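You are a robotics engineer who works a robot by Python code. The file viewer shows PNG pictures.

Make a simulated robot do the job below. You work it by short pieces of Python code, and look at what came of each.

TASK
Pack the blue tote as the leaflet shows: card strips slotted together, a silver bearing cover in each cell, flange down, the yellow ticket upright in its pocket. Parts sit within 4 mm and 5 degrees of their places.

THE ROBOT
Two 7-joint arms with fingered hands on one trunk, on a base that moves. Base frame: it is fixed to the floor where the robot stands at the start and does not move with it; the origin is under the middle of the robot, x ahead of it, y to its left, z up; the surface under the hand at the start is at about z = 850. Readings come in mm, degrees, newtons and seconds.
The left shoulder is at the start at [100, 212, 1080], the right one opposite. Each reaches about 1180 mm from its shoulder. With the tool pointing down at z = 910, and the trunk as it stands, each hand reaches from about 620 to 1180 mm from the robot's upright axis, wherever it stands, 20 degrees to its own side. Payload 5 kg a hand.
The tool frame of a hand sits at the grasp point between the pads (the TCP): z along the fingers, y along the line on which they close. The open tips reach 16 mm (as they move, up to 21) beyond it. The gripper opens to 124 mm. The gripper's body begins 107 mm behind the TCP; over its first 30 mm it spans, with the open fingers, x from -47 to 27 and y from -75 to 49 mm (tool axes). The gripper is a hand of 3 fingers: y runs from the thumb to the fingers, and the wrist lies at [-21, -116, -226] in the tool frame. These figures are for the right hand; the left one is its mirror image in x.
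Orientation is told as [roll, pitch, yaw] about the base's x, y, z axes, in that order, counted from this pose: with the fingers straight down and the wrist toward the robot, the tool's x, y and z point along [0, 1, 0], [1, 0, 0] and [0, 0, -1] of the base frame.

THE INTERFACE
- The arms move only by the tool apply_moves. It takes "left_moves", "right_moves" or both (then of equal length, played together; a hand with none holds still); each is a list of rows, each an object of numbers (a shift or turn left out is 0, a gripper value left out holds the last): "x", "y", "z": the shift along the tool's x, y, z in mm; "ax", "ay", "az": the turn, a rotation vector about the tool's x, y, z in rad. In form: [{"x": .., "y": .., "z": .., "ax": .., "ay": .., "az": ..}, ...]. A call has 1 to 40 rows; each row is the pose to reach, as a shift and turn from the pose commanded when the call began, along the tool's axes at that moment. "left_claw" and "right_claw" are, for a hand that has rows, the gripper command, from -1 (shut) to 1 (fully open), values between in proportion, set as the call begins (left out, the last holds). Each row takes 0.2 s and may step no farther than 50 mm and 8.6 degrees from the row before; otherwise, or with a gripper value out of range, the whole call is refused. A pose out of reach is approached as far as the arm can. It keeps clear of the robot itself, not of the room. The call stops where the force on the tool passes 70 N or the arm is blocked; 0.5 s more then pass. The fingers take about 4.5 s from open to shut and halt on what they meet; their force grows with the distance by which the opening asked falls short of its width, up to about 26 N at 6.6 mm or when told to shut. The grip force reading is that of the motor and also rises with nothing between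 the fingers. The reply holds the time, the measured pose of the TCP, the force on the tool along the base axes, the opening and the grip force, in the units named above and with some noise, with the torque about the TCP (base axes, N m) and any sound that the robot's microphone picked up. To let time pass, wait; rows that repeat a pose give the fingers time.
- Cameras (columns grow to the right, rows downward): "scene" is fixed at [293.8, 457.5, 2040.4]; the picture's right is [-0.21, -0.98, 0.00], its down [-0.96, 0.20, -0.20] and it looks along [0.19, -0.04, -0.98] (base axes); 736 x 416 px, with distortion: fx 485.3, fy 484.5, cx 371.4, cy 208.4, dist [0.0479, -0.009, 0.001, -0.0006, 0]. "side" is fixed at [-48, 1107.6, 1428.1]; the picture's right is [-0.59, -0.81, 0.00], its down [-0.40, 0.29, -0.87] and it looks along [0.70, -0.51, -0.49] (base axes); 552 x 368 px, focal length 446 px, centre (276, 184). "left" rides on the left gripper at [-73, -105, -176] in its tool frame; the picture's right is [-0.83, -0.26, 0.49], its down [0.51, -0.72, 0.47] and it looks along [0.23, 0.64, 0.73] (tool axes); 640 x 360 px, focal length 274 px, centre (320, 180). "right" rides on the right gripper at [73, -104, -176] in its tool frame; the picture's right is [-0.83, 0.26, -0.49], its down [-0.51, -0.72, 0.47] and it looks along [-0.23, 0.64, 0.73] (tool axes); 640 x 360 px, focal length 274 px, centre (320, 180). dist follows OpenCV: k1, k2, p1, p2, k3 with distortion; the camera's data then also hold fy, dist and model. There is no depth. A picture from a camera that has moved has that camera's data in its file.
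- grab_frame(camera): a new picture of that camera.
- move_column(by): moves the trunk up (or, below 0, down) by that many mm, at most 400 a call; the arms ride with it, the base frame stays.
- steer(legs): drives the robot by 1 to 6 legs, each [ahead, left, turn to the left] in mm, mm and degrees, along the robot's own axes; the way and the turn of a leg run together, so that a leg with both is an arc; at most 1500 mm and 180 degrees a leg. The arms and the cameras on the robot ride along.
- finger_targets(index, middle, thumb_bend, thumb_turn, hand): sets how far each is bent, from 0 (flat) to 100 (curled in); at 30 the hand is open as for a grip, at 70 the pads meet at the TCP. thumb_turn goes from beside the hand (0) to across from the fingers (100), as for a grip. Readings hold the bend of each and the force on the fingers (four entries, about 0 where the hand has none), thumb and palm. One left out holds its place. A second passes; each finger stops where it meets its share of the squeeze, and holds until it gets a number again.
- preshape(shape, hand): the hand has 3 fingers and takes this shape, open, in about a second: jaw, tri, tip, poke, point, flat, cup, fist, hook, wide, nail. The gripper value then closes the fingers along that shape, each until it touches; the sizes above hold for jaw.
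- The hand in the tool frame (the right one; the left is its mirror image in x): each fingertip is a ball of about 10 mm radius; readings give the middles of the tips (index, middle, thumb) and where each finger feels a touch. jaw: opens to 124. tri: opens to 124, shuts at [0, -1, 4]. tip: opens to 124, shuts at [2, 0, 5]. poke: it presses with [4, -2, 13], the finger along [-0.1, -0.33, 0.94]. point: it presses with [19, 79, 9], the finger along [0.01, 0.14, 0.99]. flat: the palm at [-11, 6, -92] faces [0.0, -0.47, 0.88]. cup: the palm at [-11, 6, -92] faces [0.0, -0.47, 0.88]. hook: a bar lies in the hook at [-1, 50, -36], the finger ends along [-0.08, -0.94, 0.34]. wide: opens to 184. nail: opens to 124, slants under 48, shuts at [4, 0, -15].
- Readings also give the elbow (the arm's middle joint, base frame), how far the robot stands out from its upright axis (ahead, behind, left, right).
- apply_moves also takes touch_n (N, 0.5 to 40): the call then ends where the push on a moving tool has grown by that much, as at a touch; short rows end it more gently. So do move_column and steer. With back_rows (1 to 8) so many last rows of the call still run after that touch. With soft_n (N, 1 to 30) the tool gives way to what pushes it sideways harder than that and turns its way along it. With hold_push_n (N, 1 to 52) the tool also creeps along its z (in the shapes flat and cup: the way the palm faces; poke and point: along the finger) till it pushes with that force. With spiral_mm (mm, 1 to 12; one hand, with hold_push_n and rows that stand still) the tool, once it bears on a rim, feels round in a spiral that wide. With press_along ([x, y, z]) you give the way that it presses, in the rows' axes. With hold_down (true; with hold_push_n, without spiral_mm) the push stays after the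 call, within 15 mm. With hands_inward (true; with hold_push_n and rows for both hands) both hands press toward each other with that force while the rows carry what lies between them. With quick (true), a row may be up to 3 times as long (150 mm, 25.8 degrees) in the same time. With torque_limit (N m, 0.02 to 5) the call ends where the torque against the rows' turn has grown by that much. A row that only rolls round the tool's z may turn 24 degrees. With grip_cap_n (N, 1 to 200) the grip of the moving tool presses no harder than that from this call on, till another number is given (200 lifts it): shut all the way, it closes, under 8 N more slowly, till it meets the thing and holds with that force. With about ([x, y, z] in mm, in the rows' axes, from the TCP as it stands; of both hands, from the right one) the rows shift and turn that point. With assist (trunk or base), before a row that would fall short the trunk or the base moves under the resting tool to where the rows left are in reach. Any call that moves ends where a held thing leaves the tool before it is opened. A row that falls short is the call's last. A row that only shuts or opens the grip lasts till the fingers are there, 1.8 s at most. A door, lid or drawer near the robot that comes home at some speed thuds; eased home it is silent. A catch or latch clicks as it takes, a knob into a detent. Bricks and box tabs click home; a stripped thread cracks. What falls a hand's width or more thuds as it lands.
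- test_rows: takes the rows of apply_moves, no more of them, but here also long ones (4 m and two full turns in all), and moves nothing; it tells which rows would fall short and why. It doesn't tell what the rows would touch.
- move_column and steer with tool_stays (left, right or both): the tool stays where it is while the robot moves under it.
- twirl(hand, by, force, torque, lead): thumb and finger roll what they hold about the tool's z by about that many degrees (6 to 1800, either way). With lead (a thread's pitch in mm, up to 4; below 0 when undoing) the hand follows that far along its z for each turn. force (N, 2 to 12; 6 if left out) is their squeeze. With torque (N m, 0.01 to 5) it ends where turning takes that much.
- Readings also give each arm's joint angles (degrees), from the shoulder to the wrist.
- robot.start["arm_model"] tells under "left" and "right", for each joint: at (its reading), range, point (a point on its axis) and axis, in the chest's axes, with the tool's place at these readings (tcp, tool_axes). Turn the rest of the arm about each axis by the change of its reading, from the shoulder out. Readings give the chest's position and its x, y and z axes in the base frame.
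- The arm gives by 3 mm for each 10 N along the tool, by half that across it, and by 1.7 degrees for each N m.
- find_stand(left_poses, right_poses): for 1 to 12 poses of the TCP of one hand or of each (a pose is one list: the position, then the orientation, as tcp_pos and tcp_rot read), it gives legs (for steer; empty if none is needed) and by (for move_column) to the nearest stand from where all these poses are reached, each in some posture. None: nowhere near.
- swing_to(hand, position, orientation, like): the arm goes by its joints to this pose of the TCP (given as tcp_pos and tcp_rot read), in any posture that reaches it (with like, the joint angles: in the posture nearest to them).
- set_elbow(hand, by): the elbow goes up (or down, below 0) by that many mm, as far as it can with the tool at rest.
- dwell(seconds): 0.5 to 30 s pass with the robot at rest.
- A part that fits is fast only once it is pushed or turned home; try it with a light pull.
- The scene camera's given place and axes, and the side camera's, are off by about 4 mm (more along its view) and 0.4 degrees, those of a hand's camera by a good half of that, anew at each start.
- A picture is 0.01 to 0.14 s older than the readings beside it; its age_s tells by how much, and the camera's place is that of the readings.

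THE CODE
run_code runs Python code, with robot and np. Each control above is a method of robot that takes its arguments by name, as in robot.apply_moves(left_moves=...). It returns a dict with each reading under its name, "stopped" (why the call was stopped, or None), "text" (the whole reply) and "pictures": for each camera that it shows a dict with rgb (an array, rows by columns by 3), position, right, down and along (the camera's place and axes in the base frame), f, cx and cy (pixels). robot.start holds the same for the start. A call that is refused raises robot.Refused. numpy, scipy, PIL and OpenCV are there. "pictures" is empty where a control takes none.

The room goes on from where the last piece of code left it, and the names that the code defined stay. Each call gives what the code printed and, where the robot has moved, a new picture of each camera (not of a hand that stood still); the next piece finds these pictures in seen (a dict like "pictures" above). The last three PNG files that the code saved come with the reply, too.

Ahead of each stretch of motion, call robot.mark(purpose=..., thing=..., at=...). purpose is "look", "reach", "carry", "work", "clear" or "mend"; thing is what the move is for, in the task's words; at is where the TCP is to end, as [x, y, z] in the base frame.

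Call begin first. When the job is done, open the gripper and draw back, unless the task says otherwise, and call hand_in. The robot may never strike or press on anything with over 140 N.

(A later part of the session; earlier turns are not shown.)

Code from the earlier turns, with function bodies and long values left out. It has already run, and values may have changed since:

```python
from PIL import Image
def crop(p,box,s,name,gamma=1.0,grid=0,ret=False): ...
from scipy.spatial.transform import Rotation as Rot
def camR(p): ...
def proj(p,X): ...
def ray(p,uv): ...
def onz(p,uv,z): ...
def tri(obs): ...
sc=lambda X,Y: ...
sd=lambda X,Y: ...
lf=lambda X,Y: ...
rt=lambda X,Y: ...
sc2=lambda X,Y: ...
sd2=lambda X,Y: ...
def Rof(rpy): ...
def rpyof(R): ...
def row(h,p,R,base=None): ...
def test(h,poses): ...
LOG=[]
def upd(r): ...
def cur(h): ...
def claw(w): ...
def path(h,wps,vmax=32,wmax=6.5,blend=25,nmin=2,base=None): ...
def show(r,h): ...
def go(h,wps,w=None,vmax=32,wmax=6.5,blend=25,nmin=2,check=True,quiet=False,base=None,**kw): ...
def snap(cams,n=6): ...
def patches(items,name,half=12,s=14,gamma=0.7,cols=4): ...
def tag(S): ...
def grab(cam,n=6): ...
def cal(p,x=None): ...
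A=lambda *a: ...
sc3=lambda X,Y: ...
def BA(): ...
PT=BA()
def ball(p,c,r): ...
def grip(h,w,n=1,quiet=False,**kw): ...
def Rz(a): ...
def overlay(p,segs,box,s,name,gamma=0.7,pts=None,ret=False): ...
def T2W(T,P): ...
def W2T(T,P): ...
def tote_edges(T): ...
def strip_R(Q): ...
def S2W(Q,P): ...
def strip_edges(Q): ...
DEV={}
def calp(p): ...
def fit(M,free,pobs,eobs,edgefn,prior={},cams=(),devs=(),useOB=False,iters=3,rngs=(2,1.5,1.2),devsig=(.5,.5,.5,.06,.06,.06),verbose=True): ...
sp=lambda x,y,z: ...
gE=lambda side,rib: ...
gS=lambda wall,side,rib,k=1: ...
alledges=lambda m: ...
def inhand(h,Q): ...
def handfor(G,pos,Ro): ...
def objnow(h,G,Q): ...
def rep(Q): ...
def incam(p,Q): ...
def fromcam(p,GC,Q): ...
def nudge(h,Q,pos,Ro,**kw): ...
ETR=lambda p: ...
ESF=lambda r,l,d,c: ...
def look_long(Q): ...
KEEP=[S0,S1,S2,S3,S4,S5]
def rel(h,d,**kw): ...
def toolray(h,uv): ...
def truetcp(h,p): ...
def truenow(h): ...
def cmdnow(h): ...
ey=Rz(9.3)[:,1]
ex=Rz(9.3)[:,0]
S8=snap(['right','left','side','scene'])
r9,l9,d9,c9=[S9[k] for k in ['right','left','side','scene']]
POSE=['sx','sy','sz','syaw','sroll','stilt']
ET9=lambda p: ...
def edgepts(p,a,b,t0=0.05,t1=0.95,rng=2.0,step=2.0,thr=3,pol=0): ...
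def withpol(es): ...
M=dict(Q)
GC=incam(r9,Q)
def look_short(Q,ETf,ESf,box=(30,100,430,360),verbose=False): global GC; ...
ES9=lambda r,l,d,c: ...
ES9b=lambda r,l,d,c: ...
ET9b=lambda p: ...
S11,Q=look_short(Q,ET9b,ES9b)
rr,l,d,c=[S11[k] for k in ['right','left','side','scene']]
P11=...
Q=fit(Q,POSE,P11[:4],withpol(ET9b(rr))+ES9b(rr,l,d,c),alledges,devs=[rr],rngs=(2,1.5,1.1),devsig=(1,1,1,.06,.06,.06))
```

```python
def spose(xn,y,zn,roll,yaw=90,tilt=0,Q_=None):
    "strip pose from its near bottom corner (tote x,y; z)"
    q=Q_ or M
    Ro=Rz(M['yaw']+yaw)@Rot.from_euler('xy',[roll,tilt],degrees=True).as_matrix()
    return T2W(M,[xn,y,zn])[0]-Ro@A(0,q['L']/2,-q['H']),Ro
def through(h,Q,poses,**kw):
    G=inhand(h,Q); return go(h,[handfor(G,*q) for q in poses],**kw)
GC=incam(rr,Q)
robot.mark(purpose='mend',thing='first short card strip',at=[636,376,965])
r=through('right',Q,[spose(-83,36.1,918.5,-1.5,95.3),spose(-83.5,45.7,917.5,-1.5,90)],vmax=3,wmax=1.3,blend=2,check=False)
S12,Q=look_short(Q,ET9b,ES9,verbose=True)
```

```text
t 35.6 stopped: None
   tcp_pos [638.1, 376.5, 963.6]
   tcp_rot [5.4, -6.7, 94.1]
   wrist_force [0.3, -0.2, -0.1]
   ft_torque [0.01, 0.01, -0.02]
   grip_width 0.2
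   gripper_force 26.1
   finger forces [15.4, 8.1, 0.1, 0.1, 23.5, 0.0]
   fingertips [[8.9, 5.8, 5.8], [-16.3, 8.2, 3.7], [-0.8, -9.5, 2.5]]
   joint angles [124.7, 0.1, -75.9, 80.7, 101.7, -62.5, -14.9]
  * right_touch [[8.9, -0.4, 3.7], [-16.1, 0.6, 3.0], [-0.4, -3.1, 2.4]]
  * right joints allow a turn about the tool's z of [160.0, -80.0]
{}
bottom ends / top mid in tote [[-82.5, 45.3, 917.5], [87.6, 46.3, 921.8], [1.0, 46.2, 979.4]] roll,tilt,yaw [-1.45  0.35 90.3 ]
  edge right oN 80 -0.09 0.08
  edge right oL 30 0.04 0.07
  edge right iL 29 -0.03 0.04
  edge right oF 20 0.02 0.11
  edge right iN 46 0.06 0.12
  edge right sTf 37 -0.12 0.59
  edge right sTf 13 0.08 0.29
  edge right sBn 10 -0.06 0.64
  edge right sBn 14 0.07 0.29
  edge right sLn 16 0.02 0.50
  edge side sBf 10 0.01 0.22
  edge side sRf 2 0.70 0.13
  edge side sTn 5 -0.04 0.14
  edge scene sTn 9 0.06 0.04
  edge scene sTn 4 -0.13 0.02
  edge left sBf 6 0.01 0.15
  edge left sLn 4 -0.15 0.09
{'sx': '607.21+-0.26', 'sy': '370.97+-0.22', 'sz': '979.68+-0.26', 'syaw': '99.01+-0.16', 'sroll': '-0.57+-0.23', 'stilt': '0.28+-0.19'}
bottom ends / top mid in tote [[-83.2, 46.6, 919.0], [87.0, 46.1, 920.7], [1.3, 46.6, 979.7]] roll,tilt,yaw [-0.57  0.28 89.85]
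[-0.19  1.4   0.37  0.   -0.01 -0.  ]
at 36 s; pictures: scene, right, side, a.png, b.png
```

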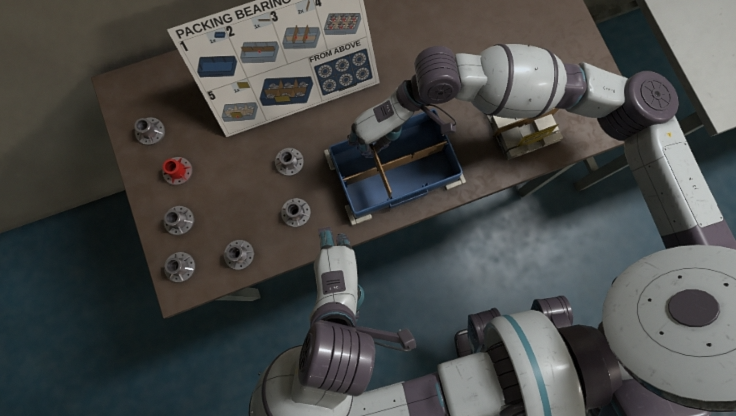

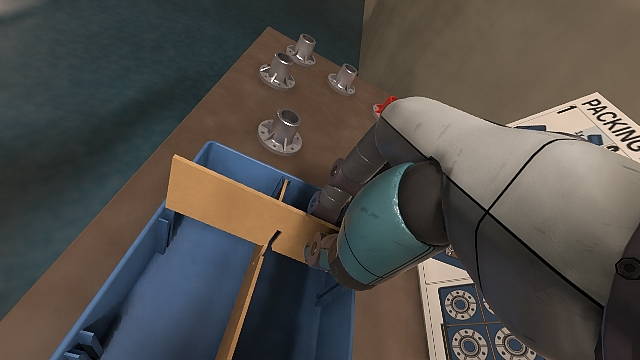

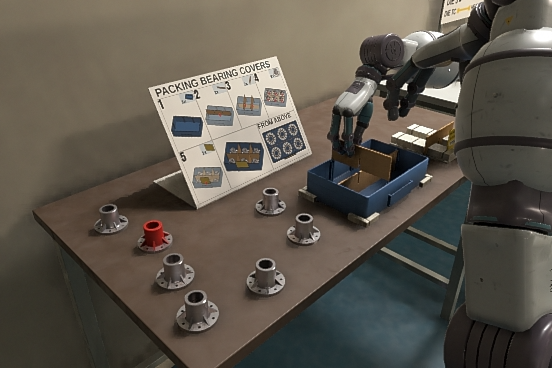

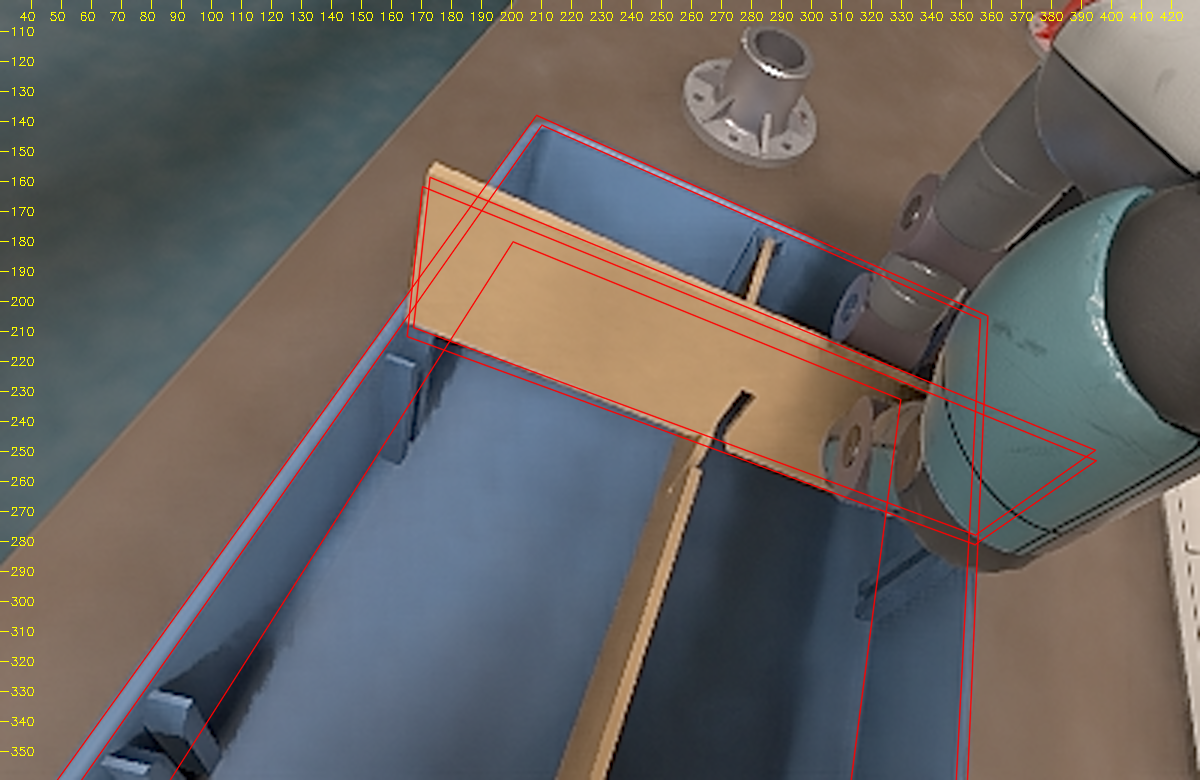

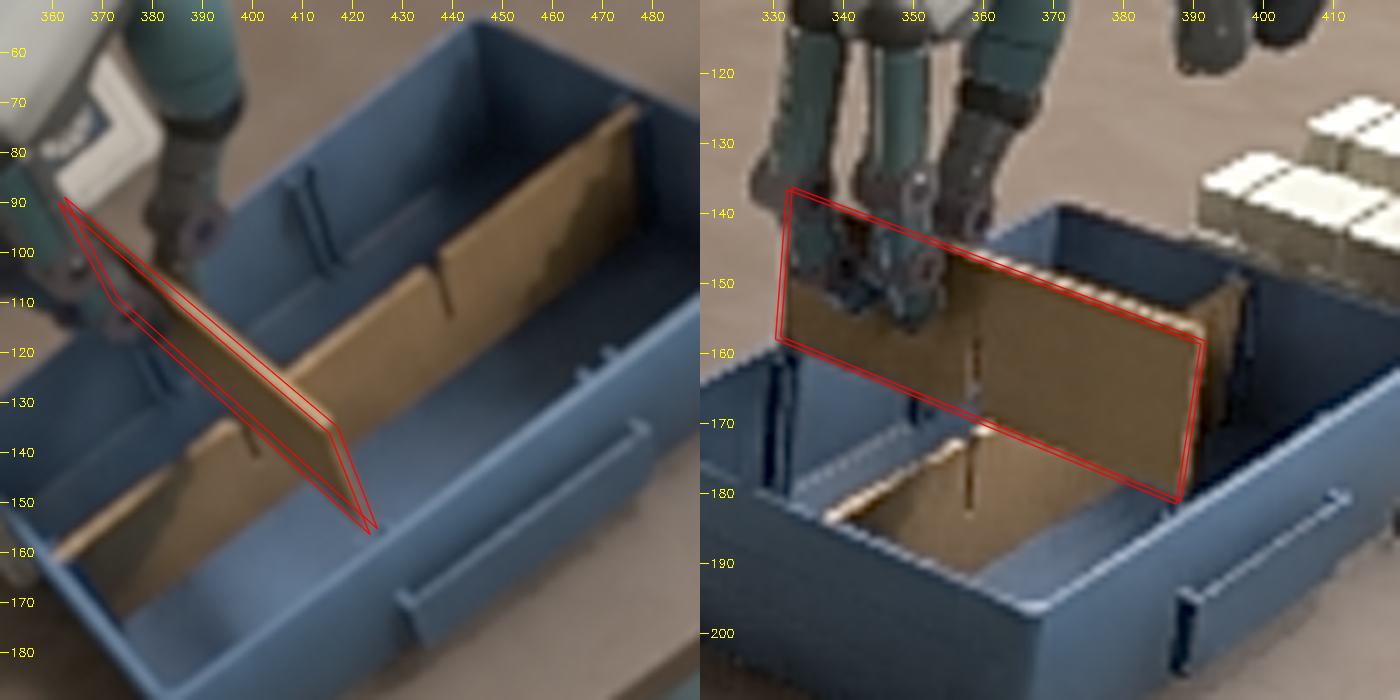

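```python
def refit(S,Q,pts,ETf,ESf,verbose=False,extra=[]):
    global GC
    rr,l,d,c=[S[k] for k in ['right','left','side','scene']]
    P=[(rr,sp(0,1,0),A(*pts[0]),.4)]+([(rr,sp(-1,1,1),A(*pts[1]),.4)] if pts[1] is not None else [])+([(rr,lambda m:S2W(m,[-1.5,0,-29]),A(*pts[2]),.6)] if pts[2] is not None else [])+extra
    pri={k:(Q[k],1.5) for k in POSE}
    Q=fit(dict(Q),POSE,P,[],None,prior=pri,verbose=False)
    Q=fit(Q,POSE,P,withpol(ETf(rr))+ESf(rr,l,d,c),alledges,devs=[rr],rngs=(2,1.5,1.1),devsig=(1,1,1,.06,.06,.06),prior={k:(v[0],3) for k,v in pri.items()},verbose=verbose); rep(Q)
    GC=incam(rr,Q)
    overlay(calp(rr),alledges(Q).values(),(130,130,390,330),5,'a.png')
    Image.fromarray(np.hstack([overlay(calp(l),strip_edges(Q).values(),(350,50,490,190),5,None,ret=True),overlay(calp(d),strip_edges(Q).values(),(320,110,420,210),7,None,ret=True)])).save('b.png')
    return Q
px3=lambda X,Y:(30+X/3,100+Y/3)
Q=refit(S12,Q,[px3(430,166),px3(405,322),px3(747,393)],ET9b,ES9,True)
```

```text
{'sx': '606.73+-0.44', 'sy': '371.02+-0.72', 'sz': '980.39+-0.80', 'syaw': '97.61+-0.47', 'sroll': '0.64+-0.40', 'stilt': '0.34+-0.49'}
  pt right [173.33 155.33] [0.64 0.19]
  pt right [165.   207.33] [-0.08 -0.27]
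  pt right [279. 231.] [ 0.95 -0.06]
  edge right oN 80 -0.09 0.06
  edge right oL 30 0.03 0.07
  edge right iL 29 -0.04 0.04
  edge right oF 21 0.03 0.12
  edge right iN 47 0.04 0.15
  edge right sTf 57 -0.04 0.09
  edge right sTf 13 0.04 0.04
  edge right sBn 35 0.03 0.07
  edge right sBn 15 -0.04 0.23
  edge right sLn 18 0.13 0.16
  edge side sBf 10 0.22 0.21
  edge side sRf 3 0.23 0.09
  edge side sTn 9 -0.24 0.45
  edge scene sTn 4 0.11 0.03
  edge left sBf 5 -0.02 0.11
{'sx': '607.71+-0.25', 'sy': '370.68+-0.22', 'sz': '981.18+-0.28', 'syaw': '98.20+-0.16', 'sroll': '1.30+-0.21', 'stilt': '-0.16+-0.17'}
bottom ends / top mid in tote [[-84.7, 47.9, 923.3], [85.4, 45.0, 919.4], [1.7, 46.3, 981.2]] roll,tilt,yaw [ 1.3  -0.16 89.05]
at 36 s; pictures: a.png, b.png
```

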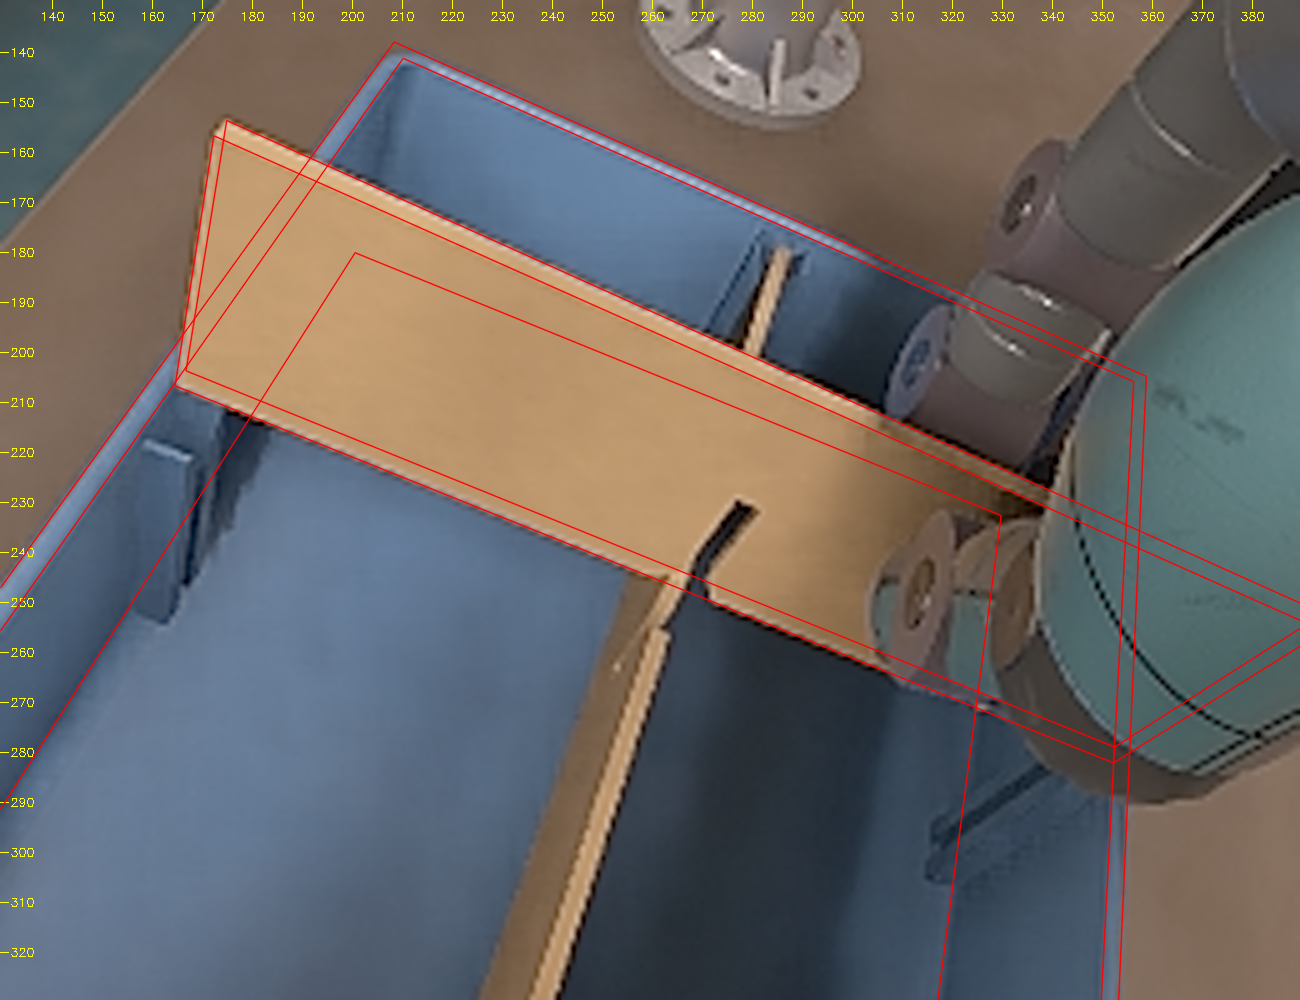

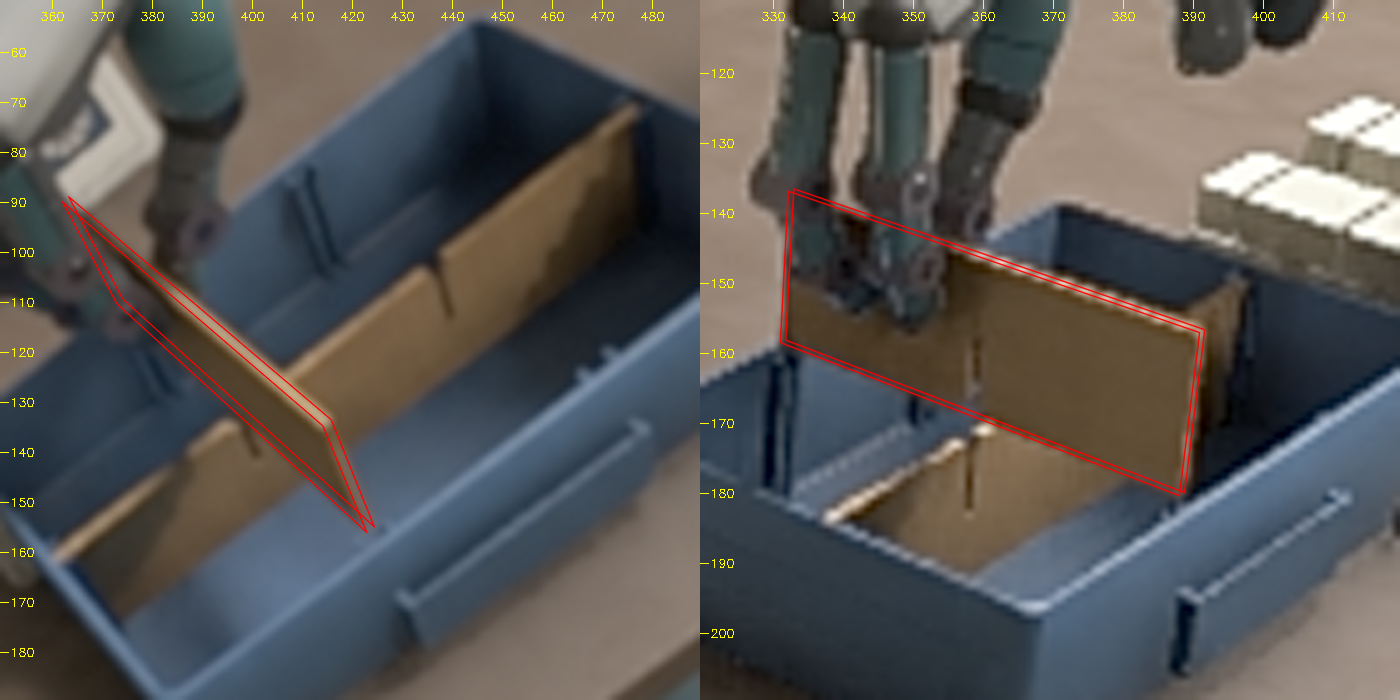

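```python
def fpose(xf,y,zf,roll,yaw=90,tilt=0):
    Ro=Rz(M['yaw']+yaw)@Rot.from_euler('xy',[roll,tilt],degrees=True).as_matrix()
    return T2W(M,[xf,y,zf])[0]-Ro@A(0,-M['L']/2,-M['H']),Ro
robot.mark(purpose='carry',thing='first short card strip',at=[637,376,896])
y=45.7
r=through('right',Q,[fpose(83.4,y,919,1.8),fpose(83.4,y,914.8,1.8),fpose(85.6,y,914,1.8),fpose(85.6,y,911,1.2),fpose(85.1,y,904,0)],vmax=1.8,wmax=1,blend=1,check=False,touch_n=3)
S13,Q=look_short(Q,ET9b,ES9b)
```

```text
t 38.6 stopped: None
   tcp_pos [636.5, 376.4, 947.6]
   tcp_rot [4.1, -6.6, 95.3]
   wrist_force [0.4, -0.6, 0.0]
   ft_torque [-0.04, -0.01, 0.07]
   grip_width 0.6
   gripper_force 25.9
   finger forces [14.8, 8.9, 0.0, 0.0, 23.9, 0.0]
   fingertips [[8.9, 5.8, 5.8], [-16.3, 8.2, 3.7], [0.6, -10.5, 2.3]]
   joint angles [123.6, 0.5, -76.8, 81.6, 100.6, -61.4, -16.1]
  * right_touch [[8.7, 0.1, 4.2], [-15.3, 0.6, 3.3], [1.0, -3.9, 3.5]]
  * right joints allow a turn about the tool's z of [160.0, -80.0]
{}
bottom ends / top mid in tote [[-84.7, 45.9, 904.9], [85.5, 45.6, 904.0], [0.7, 45.5, 964.3]] roll,tilt,yaw [ 0.31 -0.25 89.89]
{'sx': '606.13+-0.28', 'sy': '370.33+-0.23', 'sz': '964.19+-0.28', 'syaw': '98.79+-0.21', 'sroll': '0.35+-0.28', 'stilt': '0.60+-0.17'}
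bottom ends / top mid in tote [[-85.3, 46.1, 904.9], [84.8, 45.0, 903.8], [0.1, 46.2, 964.2]] roll,tilt,yaw [ 0.35  0.6  89.63]
[ 0.51  0.04  1.05  0.01 -0.    0.01]
at 39 s; pictures: scene, right, side, a.png, b.png
```

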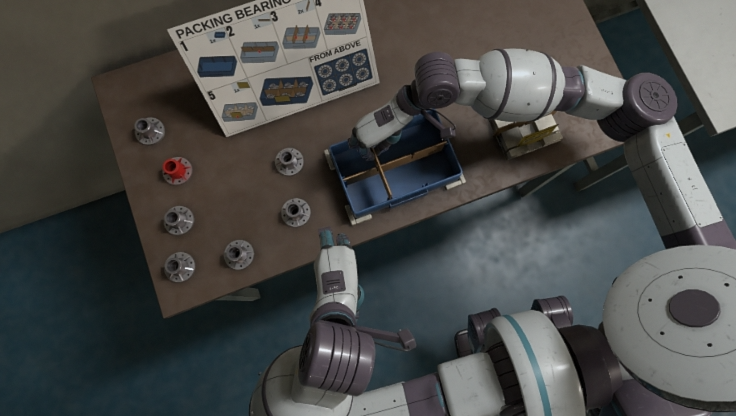

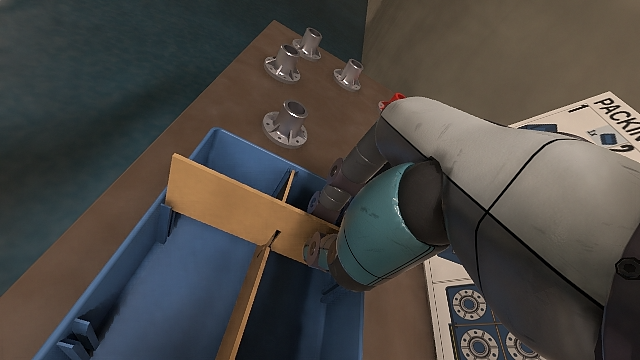

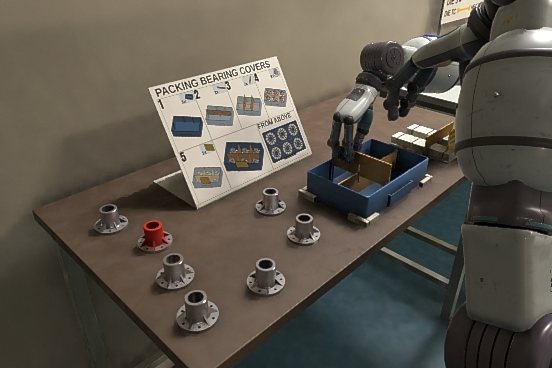

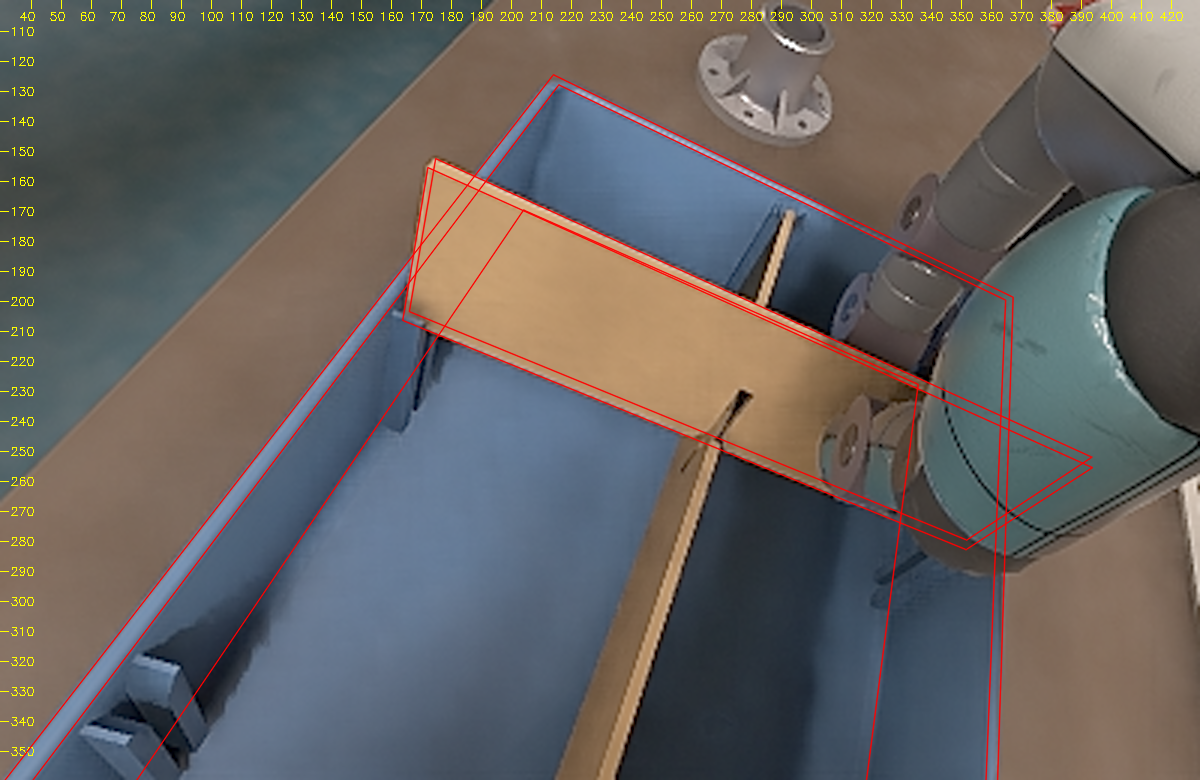

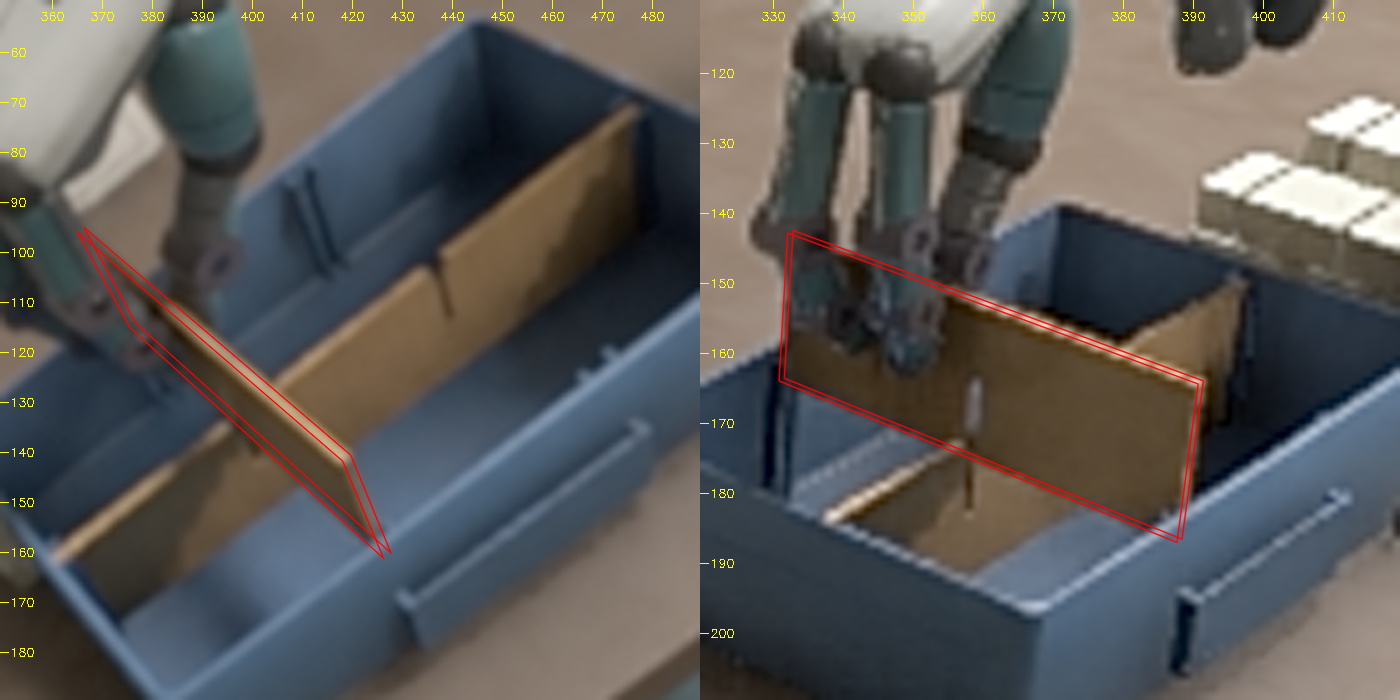

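```python
r=through('right',Q,[fpose(85,45.6,849.5,0.1,90,0.2)],vmax=5,touch_n=4)
S14=snap(['right','left','side','scene'],4); KEEP.append(S14)
rr=S14['right']; Q2=fromcam(rr,GC,Q); rep(Q2)
overlay(calp(rr),alledges(Q2).values(),(30,60,430,360),3,'a.png')
crop(S14['left'],(330,20,540,220),5,'b.png',0.7)
```

```text
t 42.2 stopped: stopped in row 14 (right hand): the force on the tool changed by as much as was asked; the commanded pose now lies on the row's line, as far along as the tool got
   tcp_pos [637.6, 375.5, 895.7]
   tcp_rot [3.6, -7.2, 95.6]
   wrist_force [0.4, 1.1, 0.6]
   ft_torque [-0.02, 0.01, 0.07]
   grip_width 0.7
   gripper_force 26.3
   finger forces [15.5, 8.8, 0.0, 0.0, 23.8, 0.1]
   fingertips [[8.9, 5.8, 5.8], [-16.3, 8.2, 3.7], [0.6, -10.5, 2.3]]
   joint angles [120.6, 1.2, -79.2, 82.7, 98.5, -58.2, -17.5]
  * right_touch [[9.4, -0.3, 4.0], [-16.4, 0.2, 2.8], [1.1, -3.7, 3.4]]
  * right joints allow a turn about the tool's z of [160.0, -90.0]
  * stopped in row 14 (right hand) the force on the tool changed by as much as was asked; the commanded pose now lies on the row's line, as far along as the tool got
bottom ends / top mid in tote [[-85.2, 45.7, 852.5], [85.0, 45.3, 853.4], [-0.4, 45.8, 912.8]] roll,tilt,yaw [-0.29  0.32 89.86]
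at 42 s; pictures: scene, right, side, a.png, b.png
```

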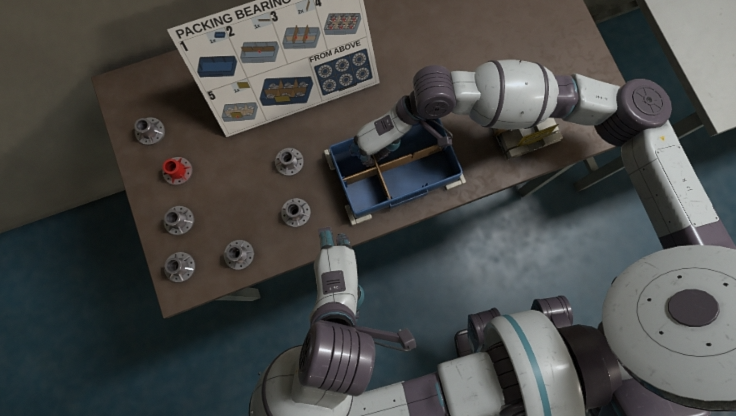

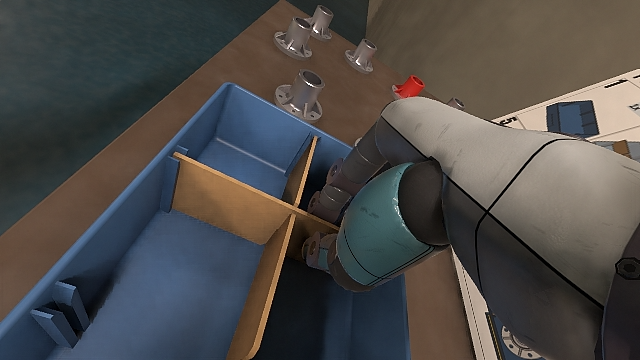

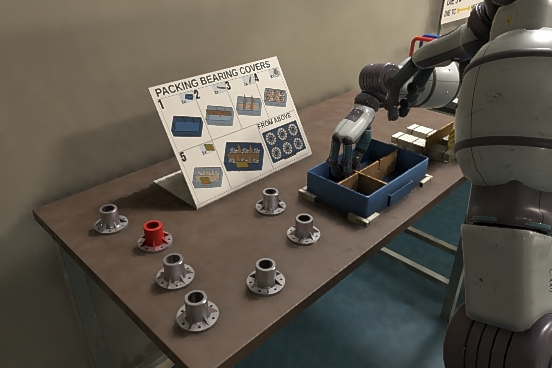

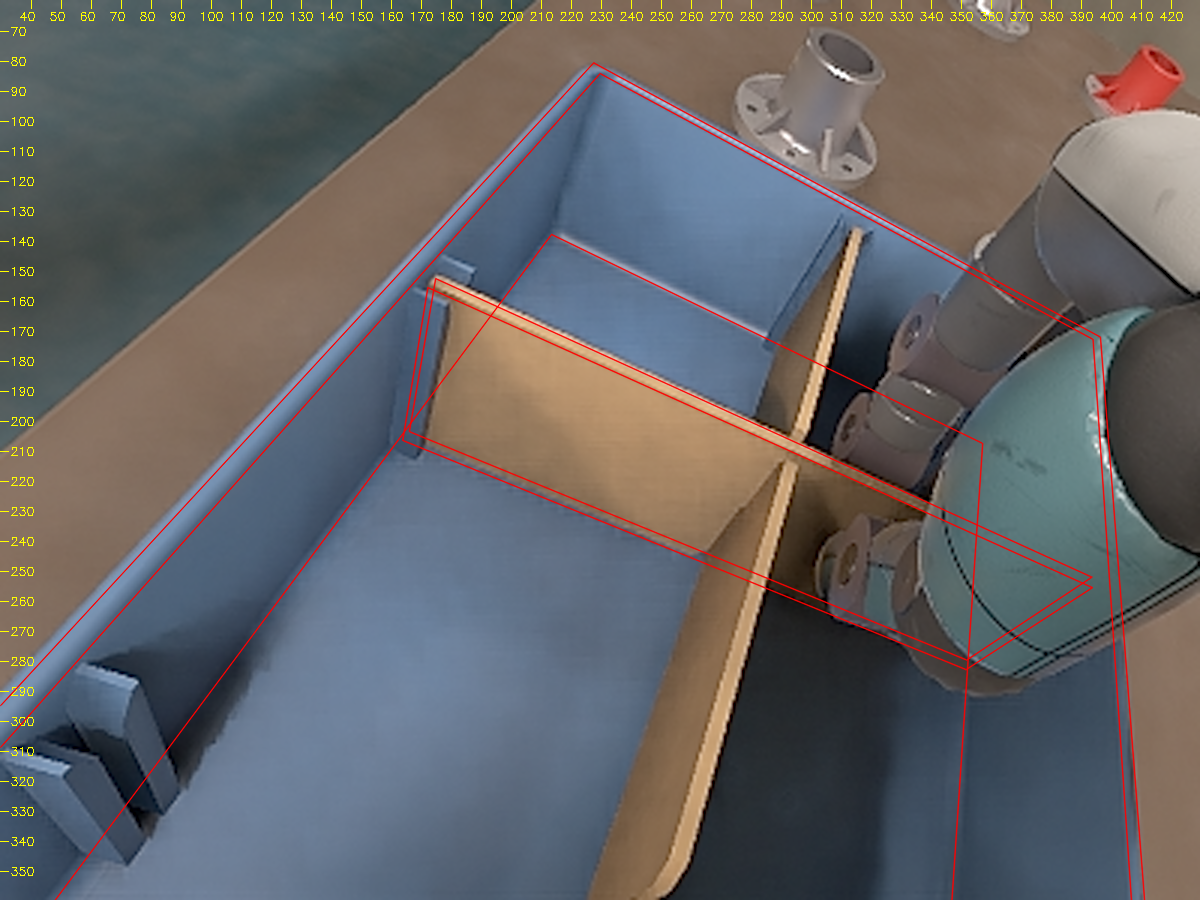

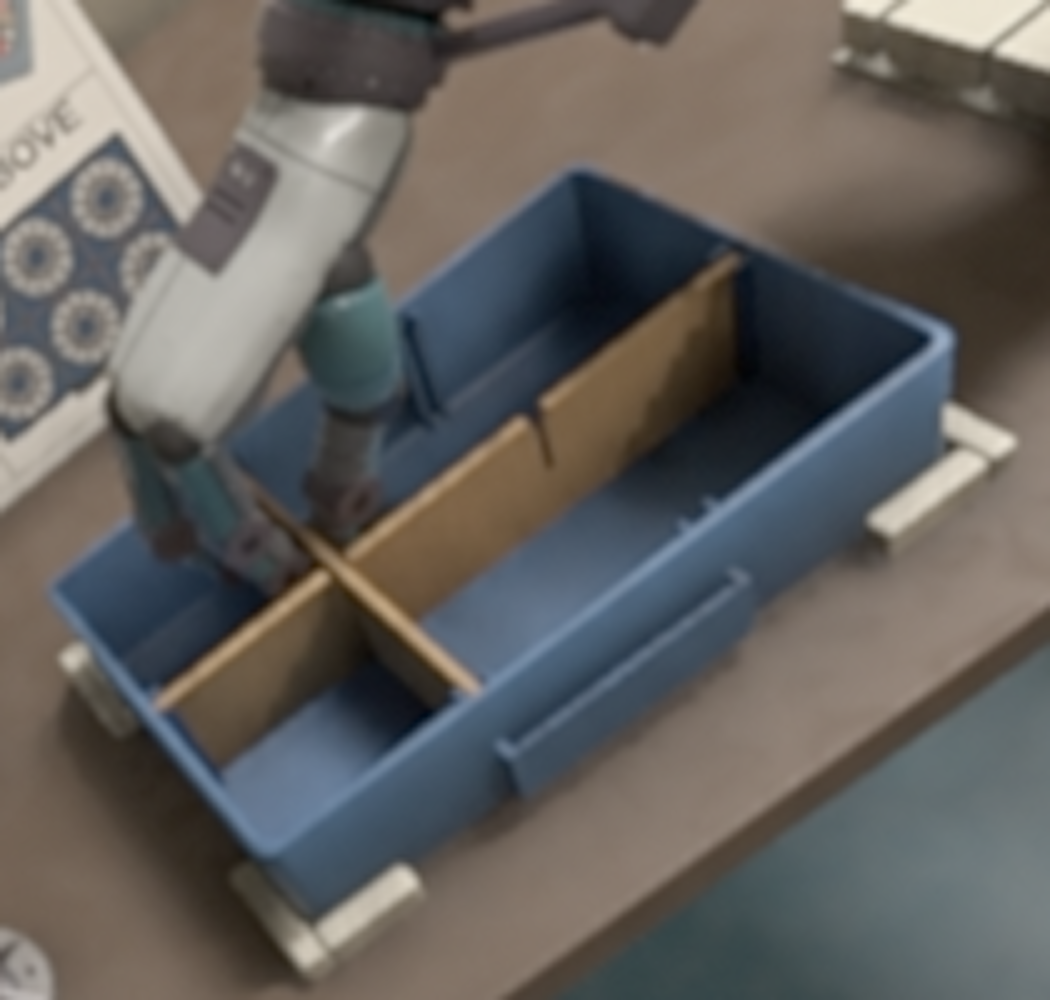

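```python
r8=S8['right']
print(PT['s2_l'],PT['s2_r'],onz(calp(r8),(384.5,333),PT['s2_l'][2]),onz(calp(r8),(118.5,204),PT['s2_l'][2]))
print(tri([(calp(p),u) for p,u in [sc3(737,772),sd(1118,245),(r8,A(136.5,323.5))]]))
g2=(PT['s2_l']+PT['s2_r'])/2-32*ey; print(g2)
robot.mark(purpose='clear',thing='first short card strip',at=[638,376,896])
r=grip('right',16,quiet=True); print(r['right_grip_width'],r['right_wrist_force'],r['right_fingertips'])
robot.mark(purpose='reach',thing='second short card strip',at=[float(g2[0]),float(g2[1]),902])
b=cmdnow('right')
r=go('right',[[b[0][0],b[0][1],990,3,-6,95.6],[g2[0]+2,g2[1],990,0,1,9.3],[g2[0],g2[1],920,0,1,9.3]],blend=[55,32],base=b,vmax=30,wmax=7)
print(truenow('right')[0])
S15=snap(['right','left','side','scene'],4); KEEP.append(S15)
crop(S15['right'],(130,130,430,360),4,'a.png',0.7,10)
crop(S15['scene'],(470,70,600,170),9,'b.png',0.7,10)
```

```text
[639.99  61.56 914.47] [ 667.24 -106.26  914.52] [ 667.94 -106.5   914.47] [639.93  60.97 914.47]
(array([601.2 ,  15.25, 937.36]), [array([ 0.6, -0.6]), array([-0. ,  0.3]), array([-4.3, -0.4])])
[658.79 -53.93 914.49]
16.6 [0.7, 1.1, -1.0] [[7.8, 18.7, 4.6], [-15.5, 17.8, 4.1], [0.2, -19.1, 3.4]]
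t 48.4 stopped: None
   tcp_pos [658.2, -52.9, 919.8]
   tcp_rot [-0.2, 1.3, 9.6]
   wrist_force [0.5, -0.8, -0.6]
   ft_torque [0.0, 0.05, 0.03]
   grip_width 17.2
   gripper_force 0.0
   finger forces [0.0, 0.1, 0.1, 0.0, 0.0, 0.0]
   fingertips [[7.8, 18.7, 4.6], [-15.5, 17.8, 4.1], [-0.4, -18.8, 3.1]]
   joint angles [136.0, 45.1, -90.7, 127.5, 64.5, -80.8, 75.4]
  * right joints allow a turn about the tool's z of [120.0, -230.0]
[656.43 -53.84 919.29]
at 48 s; pictures: scene, right, side, a.png, b.png
```

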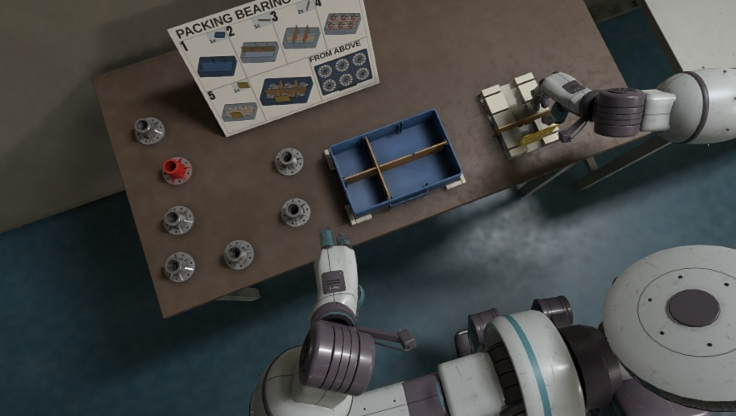

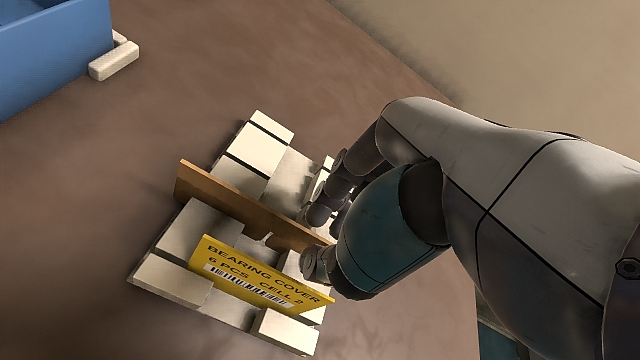

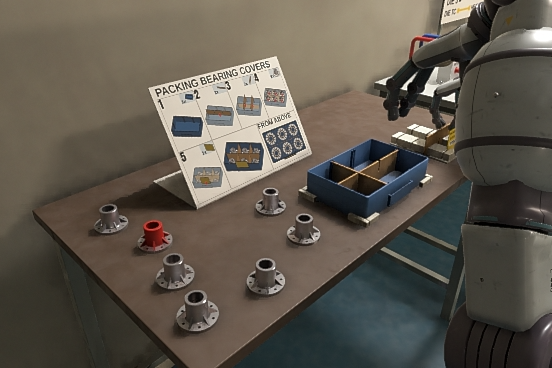

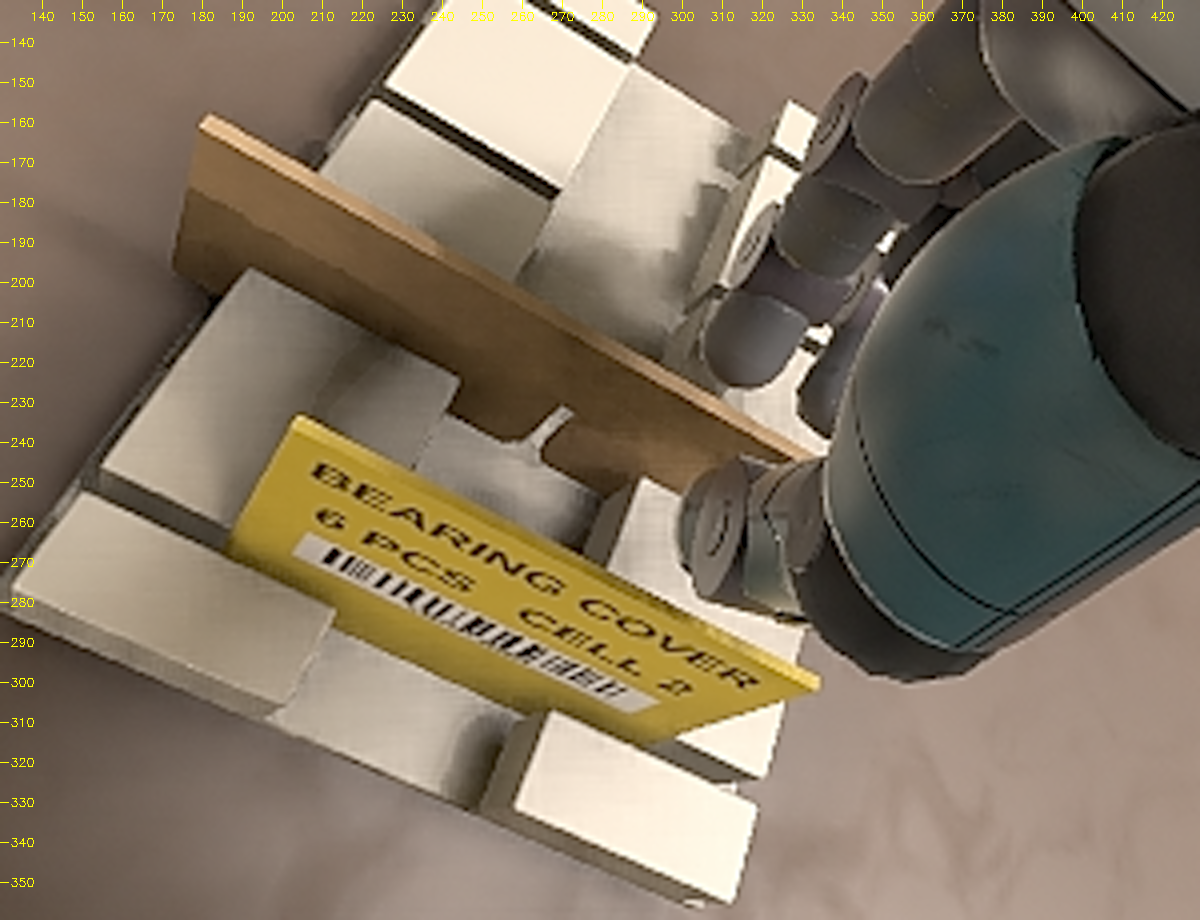

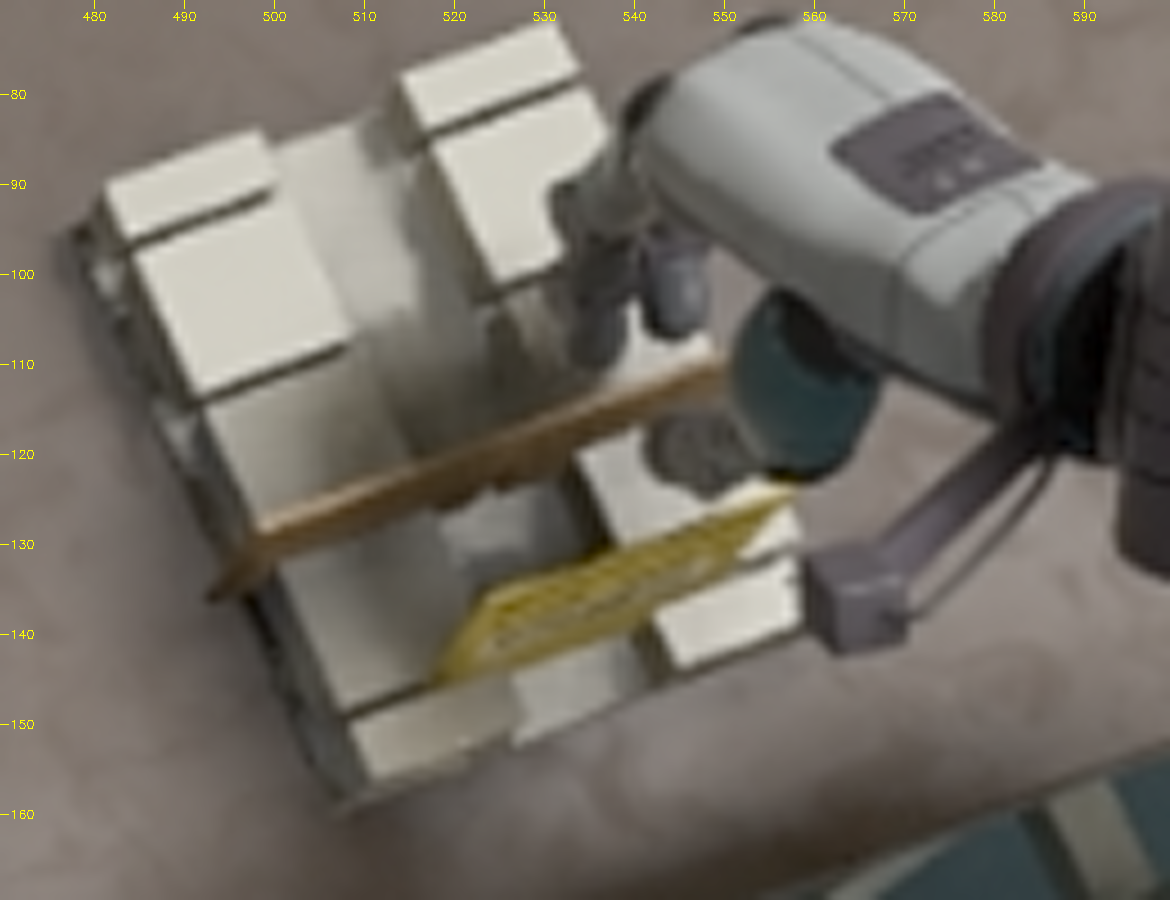

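```python
r15=S15['right']
TKL,e=tri([(calp(r15),A(204,233.6)),(calp(r8),A(136.5,323.5))]); TKR=onz(calp(r15),(334.5,300.4),TKL[2]); print(TKL,e,TKR,np.linalg.norm(TKL-TKR))
pp,RR=truetcp('right',r15)
e1=onz(calp(r15),(180.6,159.5),914.4); e2=onz(calp(r15),(330,242.3),914.4); print(e1,e2,(e2-pp)@ex)
d=((e2-pp)@ex-0.5)
d=float(np.clip(d-0.6*np.sign(d),-2,2))
r=rel('right',d*ex+A(0,0,-17.5),vmax=5,touch_n=3)
print(truenow('right')[0])
if r['stopped'] is None:
    r=grip('right',0,1)
    S16=snap(['right'],2); KEEP.append(S16)
    crop(S16['right'],(130,130,430,360),4,'a.png',0.7,10)
```

```text
[602.68  14.71 929.77] [array([0.2, 0.1]), array([-0.3, -0.2])] [616.98 -76.86 929.77] 92.67584120571033
[639.18  61.23 914.4 ] [659.83 -62.05 914.4 ] 2.030754289980954
t 50.0 stopped: None
   tcp_pos [659.8, -54.6, 905.1]
   tcp_rot [-0.2, 1.3, 9.6]
   wrist_force [-0.2, 0.0, -0.3]
   ft_torque [-0.01, -0.01, 0.02]
   grip_width 17.2
   gripper_force 0.0
   finger forces [0.0, 0.0, 0.0, 0.1, 0.0, 0.0]
   fingertips [[7.8, 18.7, 4.6], [-15.5, 17.8, 4.1], [-0.4, -18.8, 3.1]]
   joint angles [134.5, 45.2, -91.3, 127.6, 62.6, -80.2, 75.7]
  * right joints allow a turn about the tool's z of [120.0, -230.0]
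[660.18 -54.53 903.49]
t 51.7 stopped: None
   tcp_pos [660.1, -54.8, 905.1]
   tcp_rot [-0.2, 1.2, 9.5]
   wrist_force [0.7, -1.9, -0.4]
   ft_torque [0.02, -0.05, -0.09]
   grip_width 0.3
   gripper_force 26.5
   finger forces [17.3, 6.2, 0.0, 0.0, 22.6, 0.1]
   fingertips [[10.3, 6.9, 4.8], [-15.4, 8.1, 4.0], [2.4, -10.0, 2.5]]
   joint angles [134.5, 45.2, -91.3, 127.6, 62.5, -80.2, 75.8]
  * left_mean force [0.05, 0.19, -0.23]
  * right_mean force [0.25, -0.26, 0.18]
  * right_touch [[9.8, 0.9, 4.4], [-14.5, 1.4, 4.5], [1.3, -2.5, 3.0]]
  * right joints allow a turn about the tool's z of [120.0, -230.0]
at 52 s; pictures: scene, right, side, a.png
```

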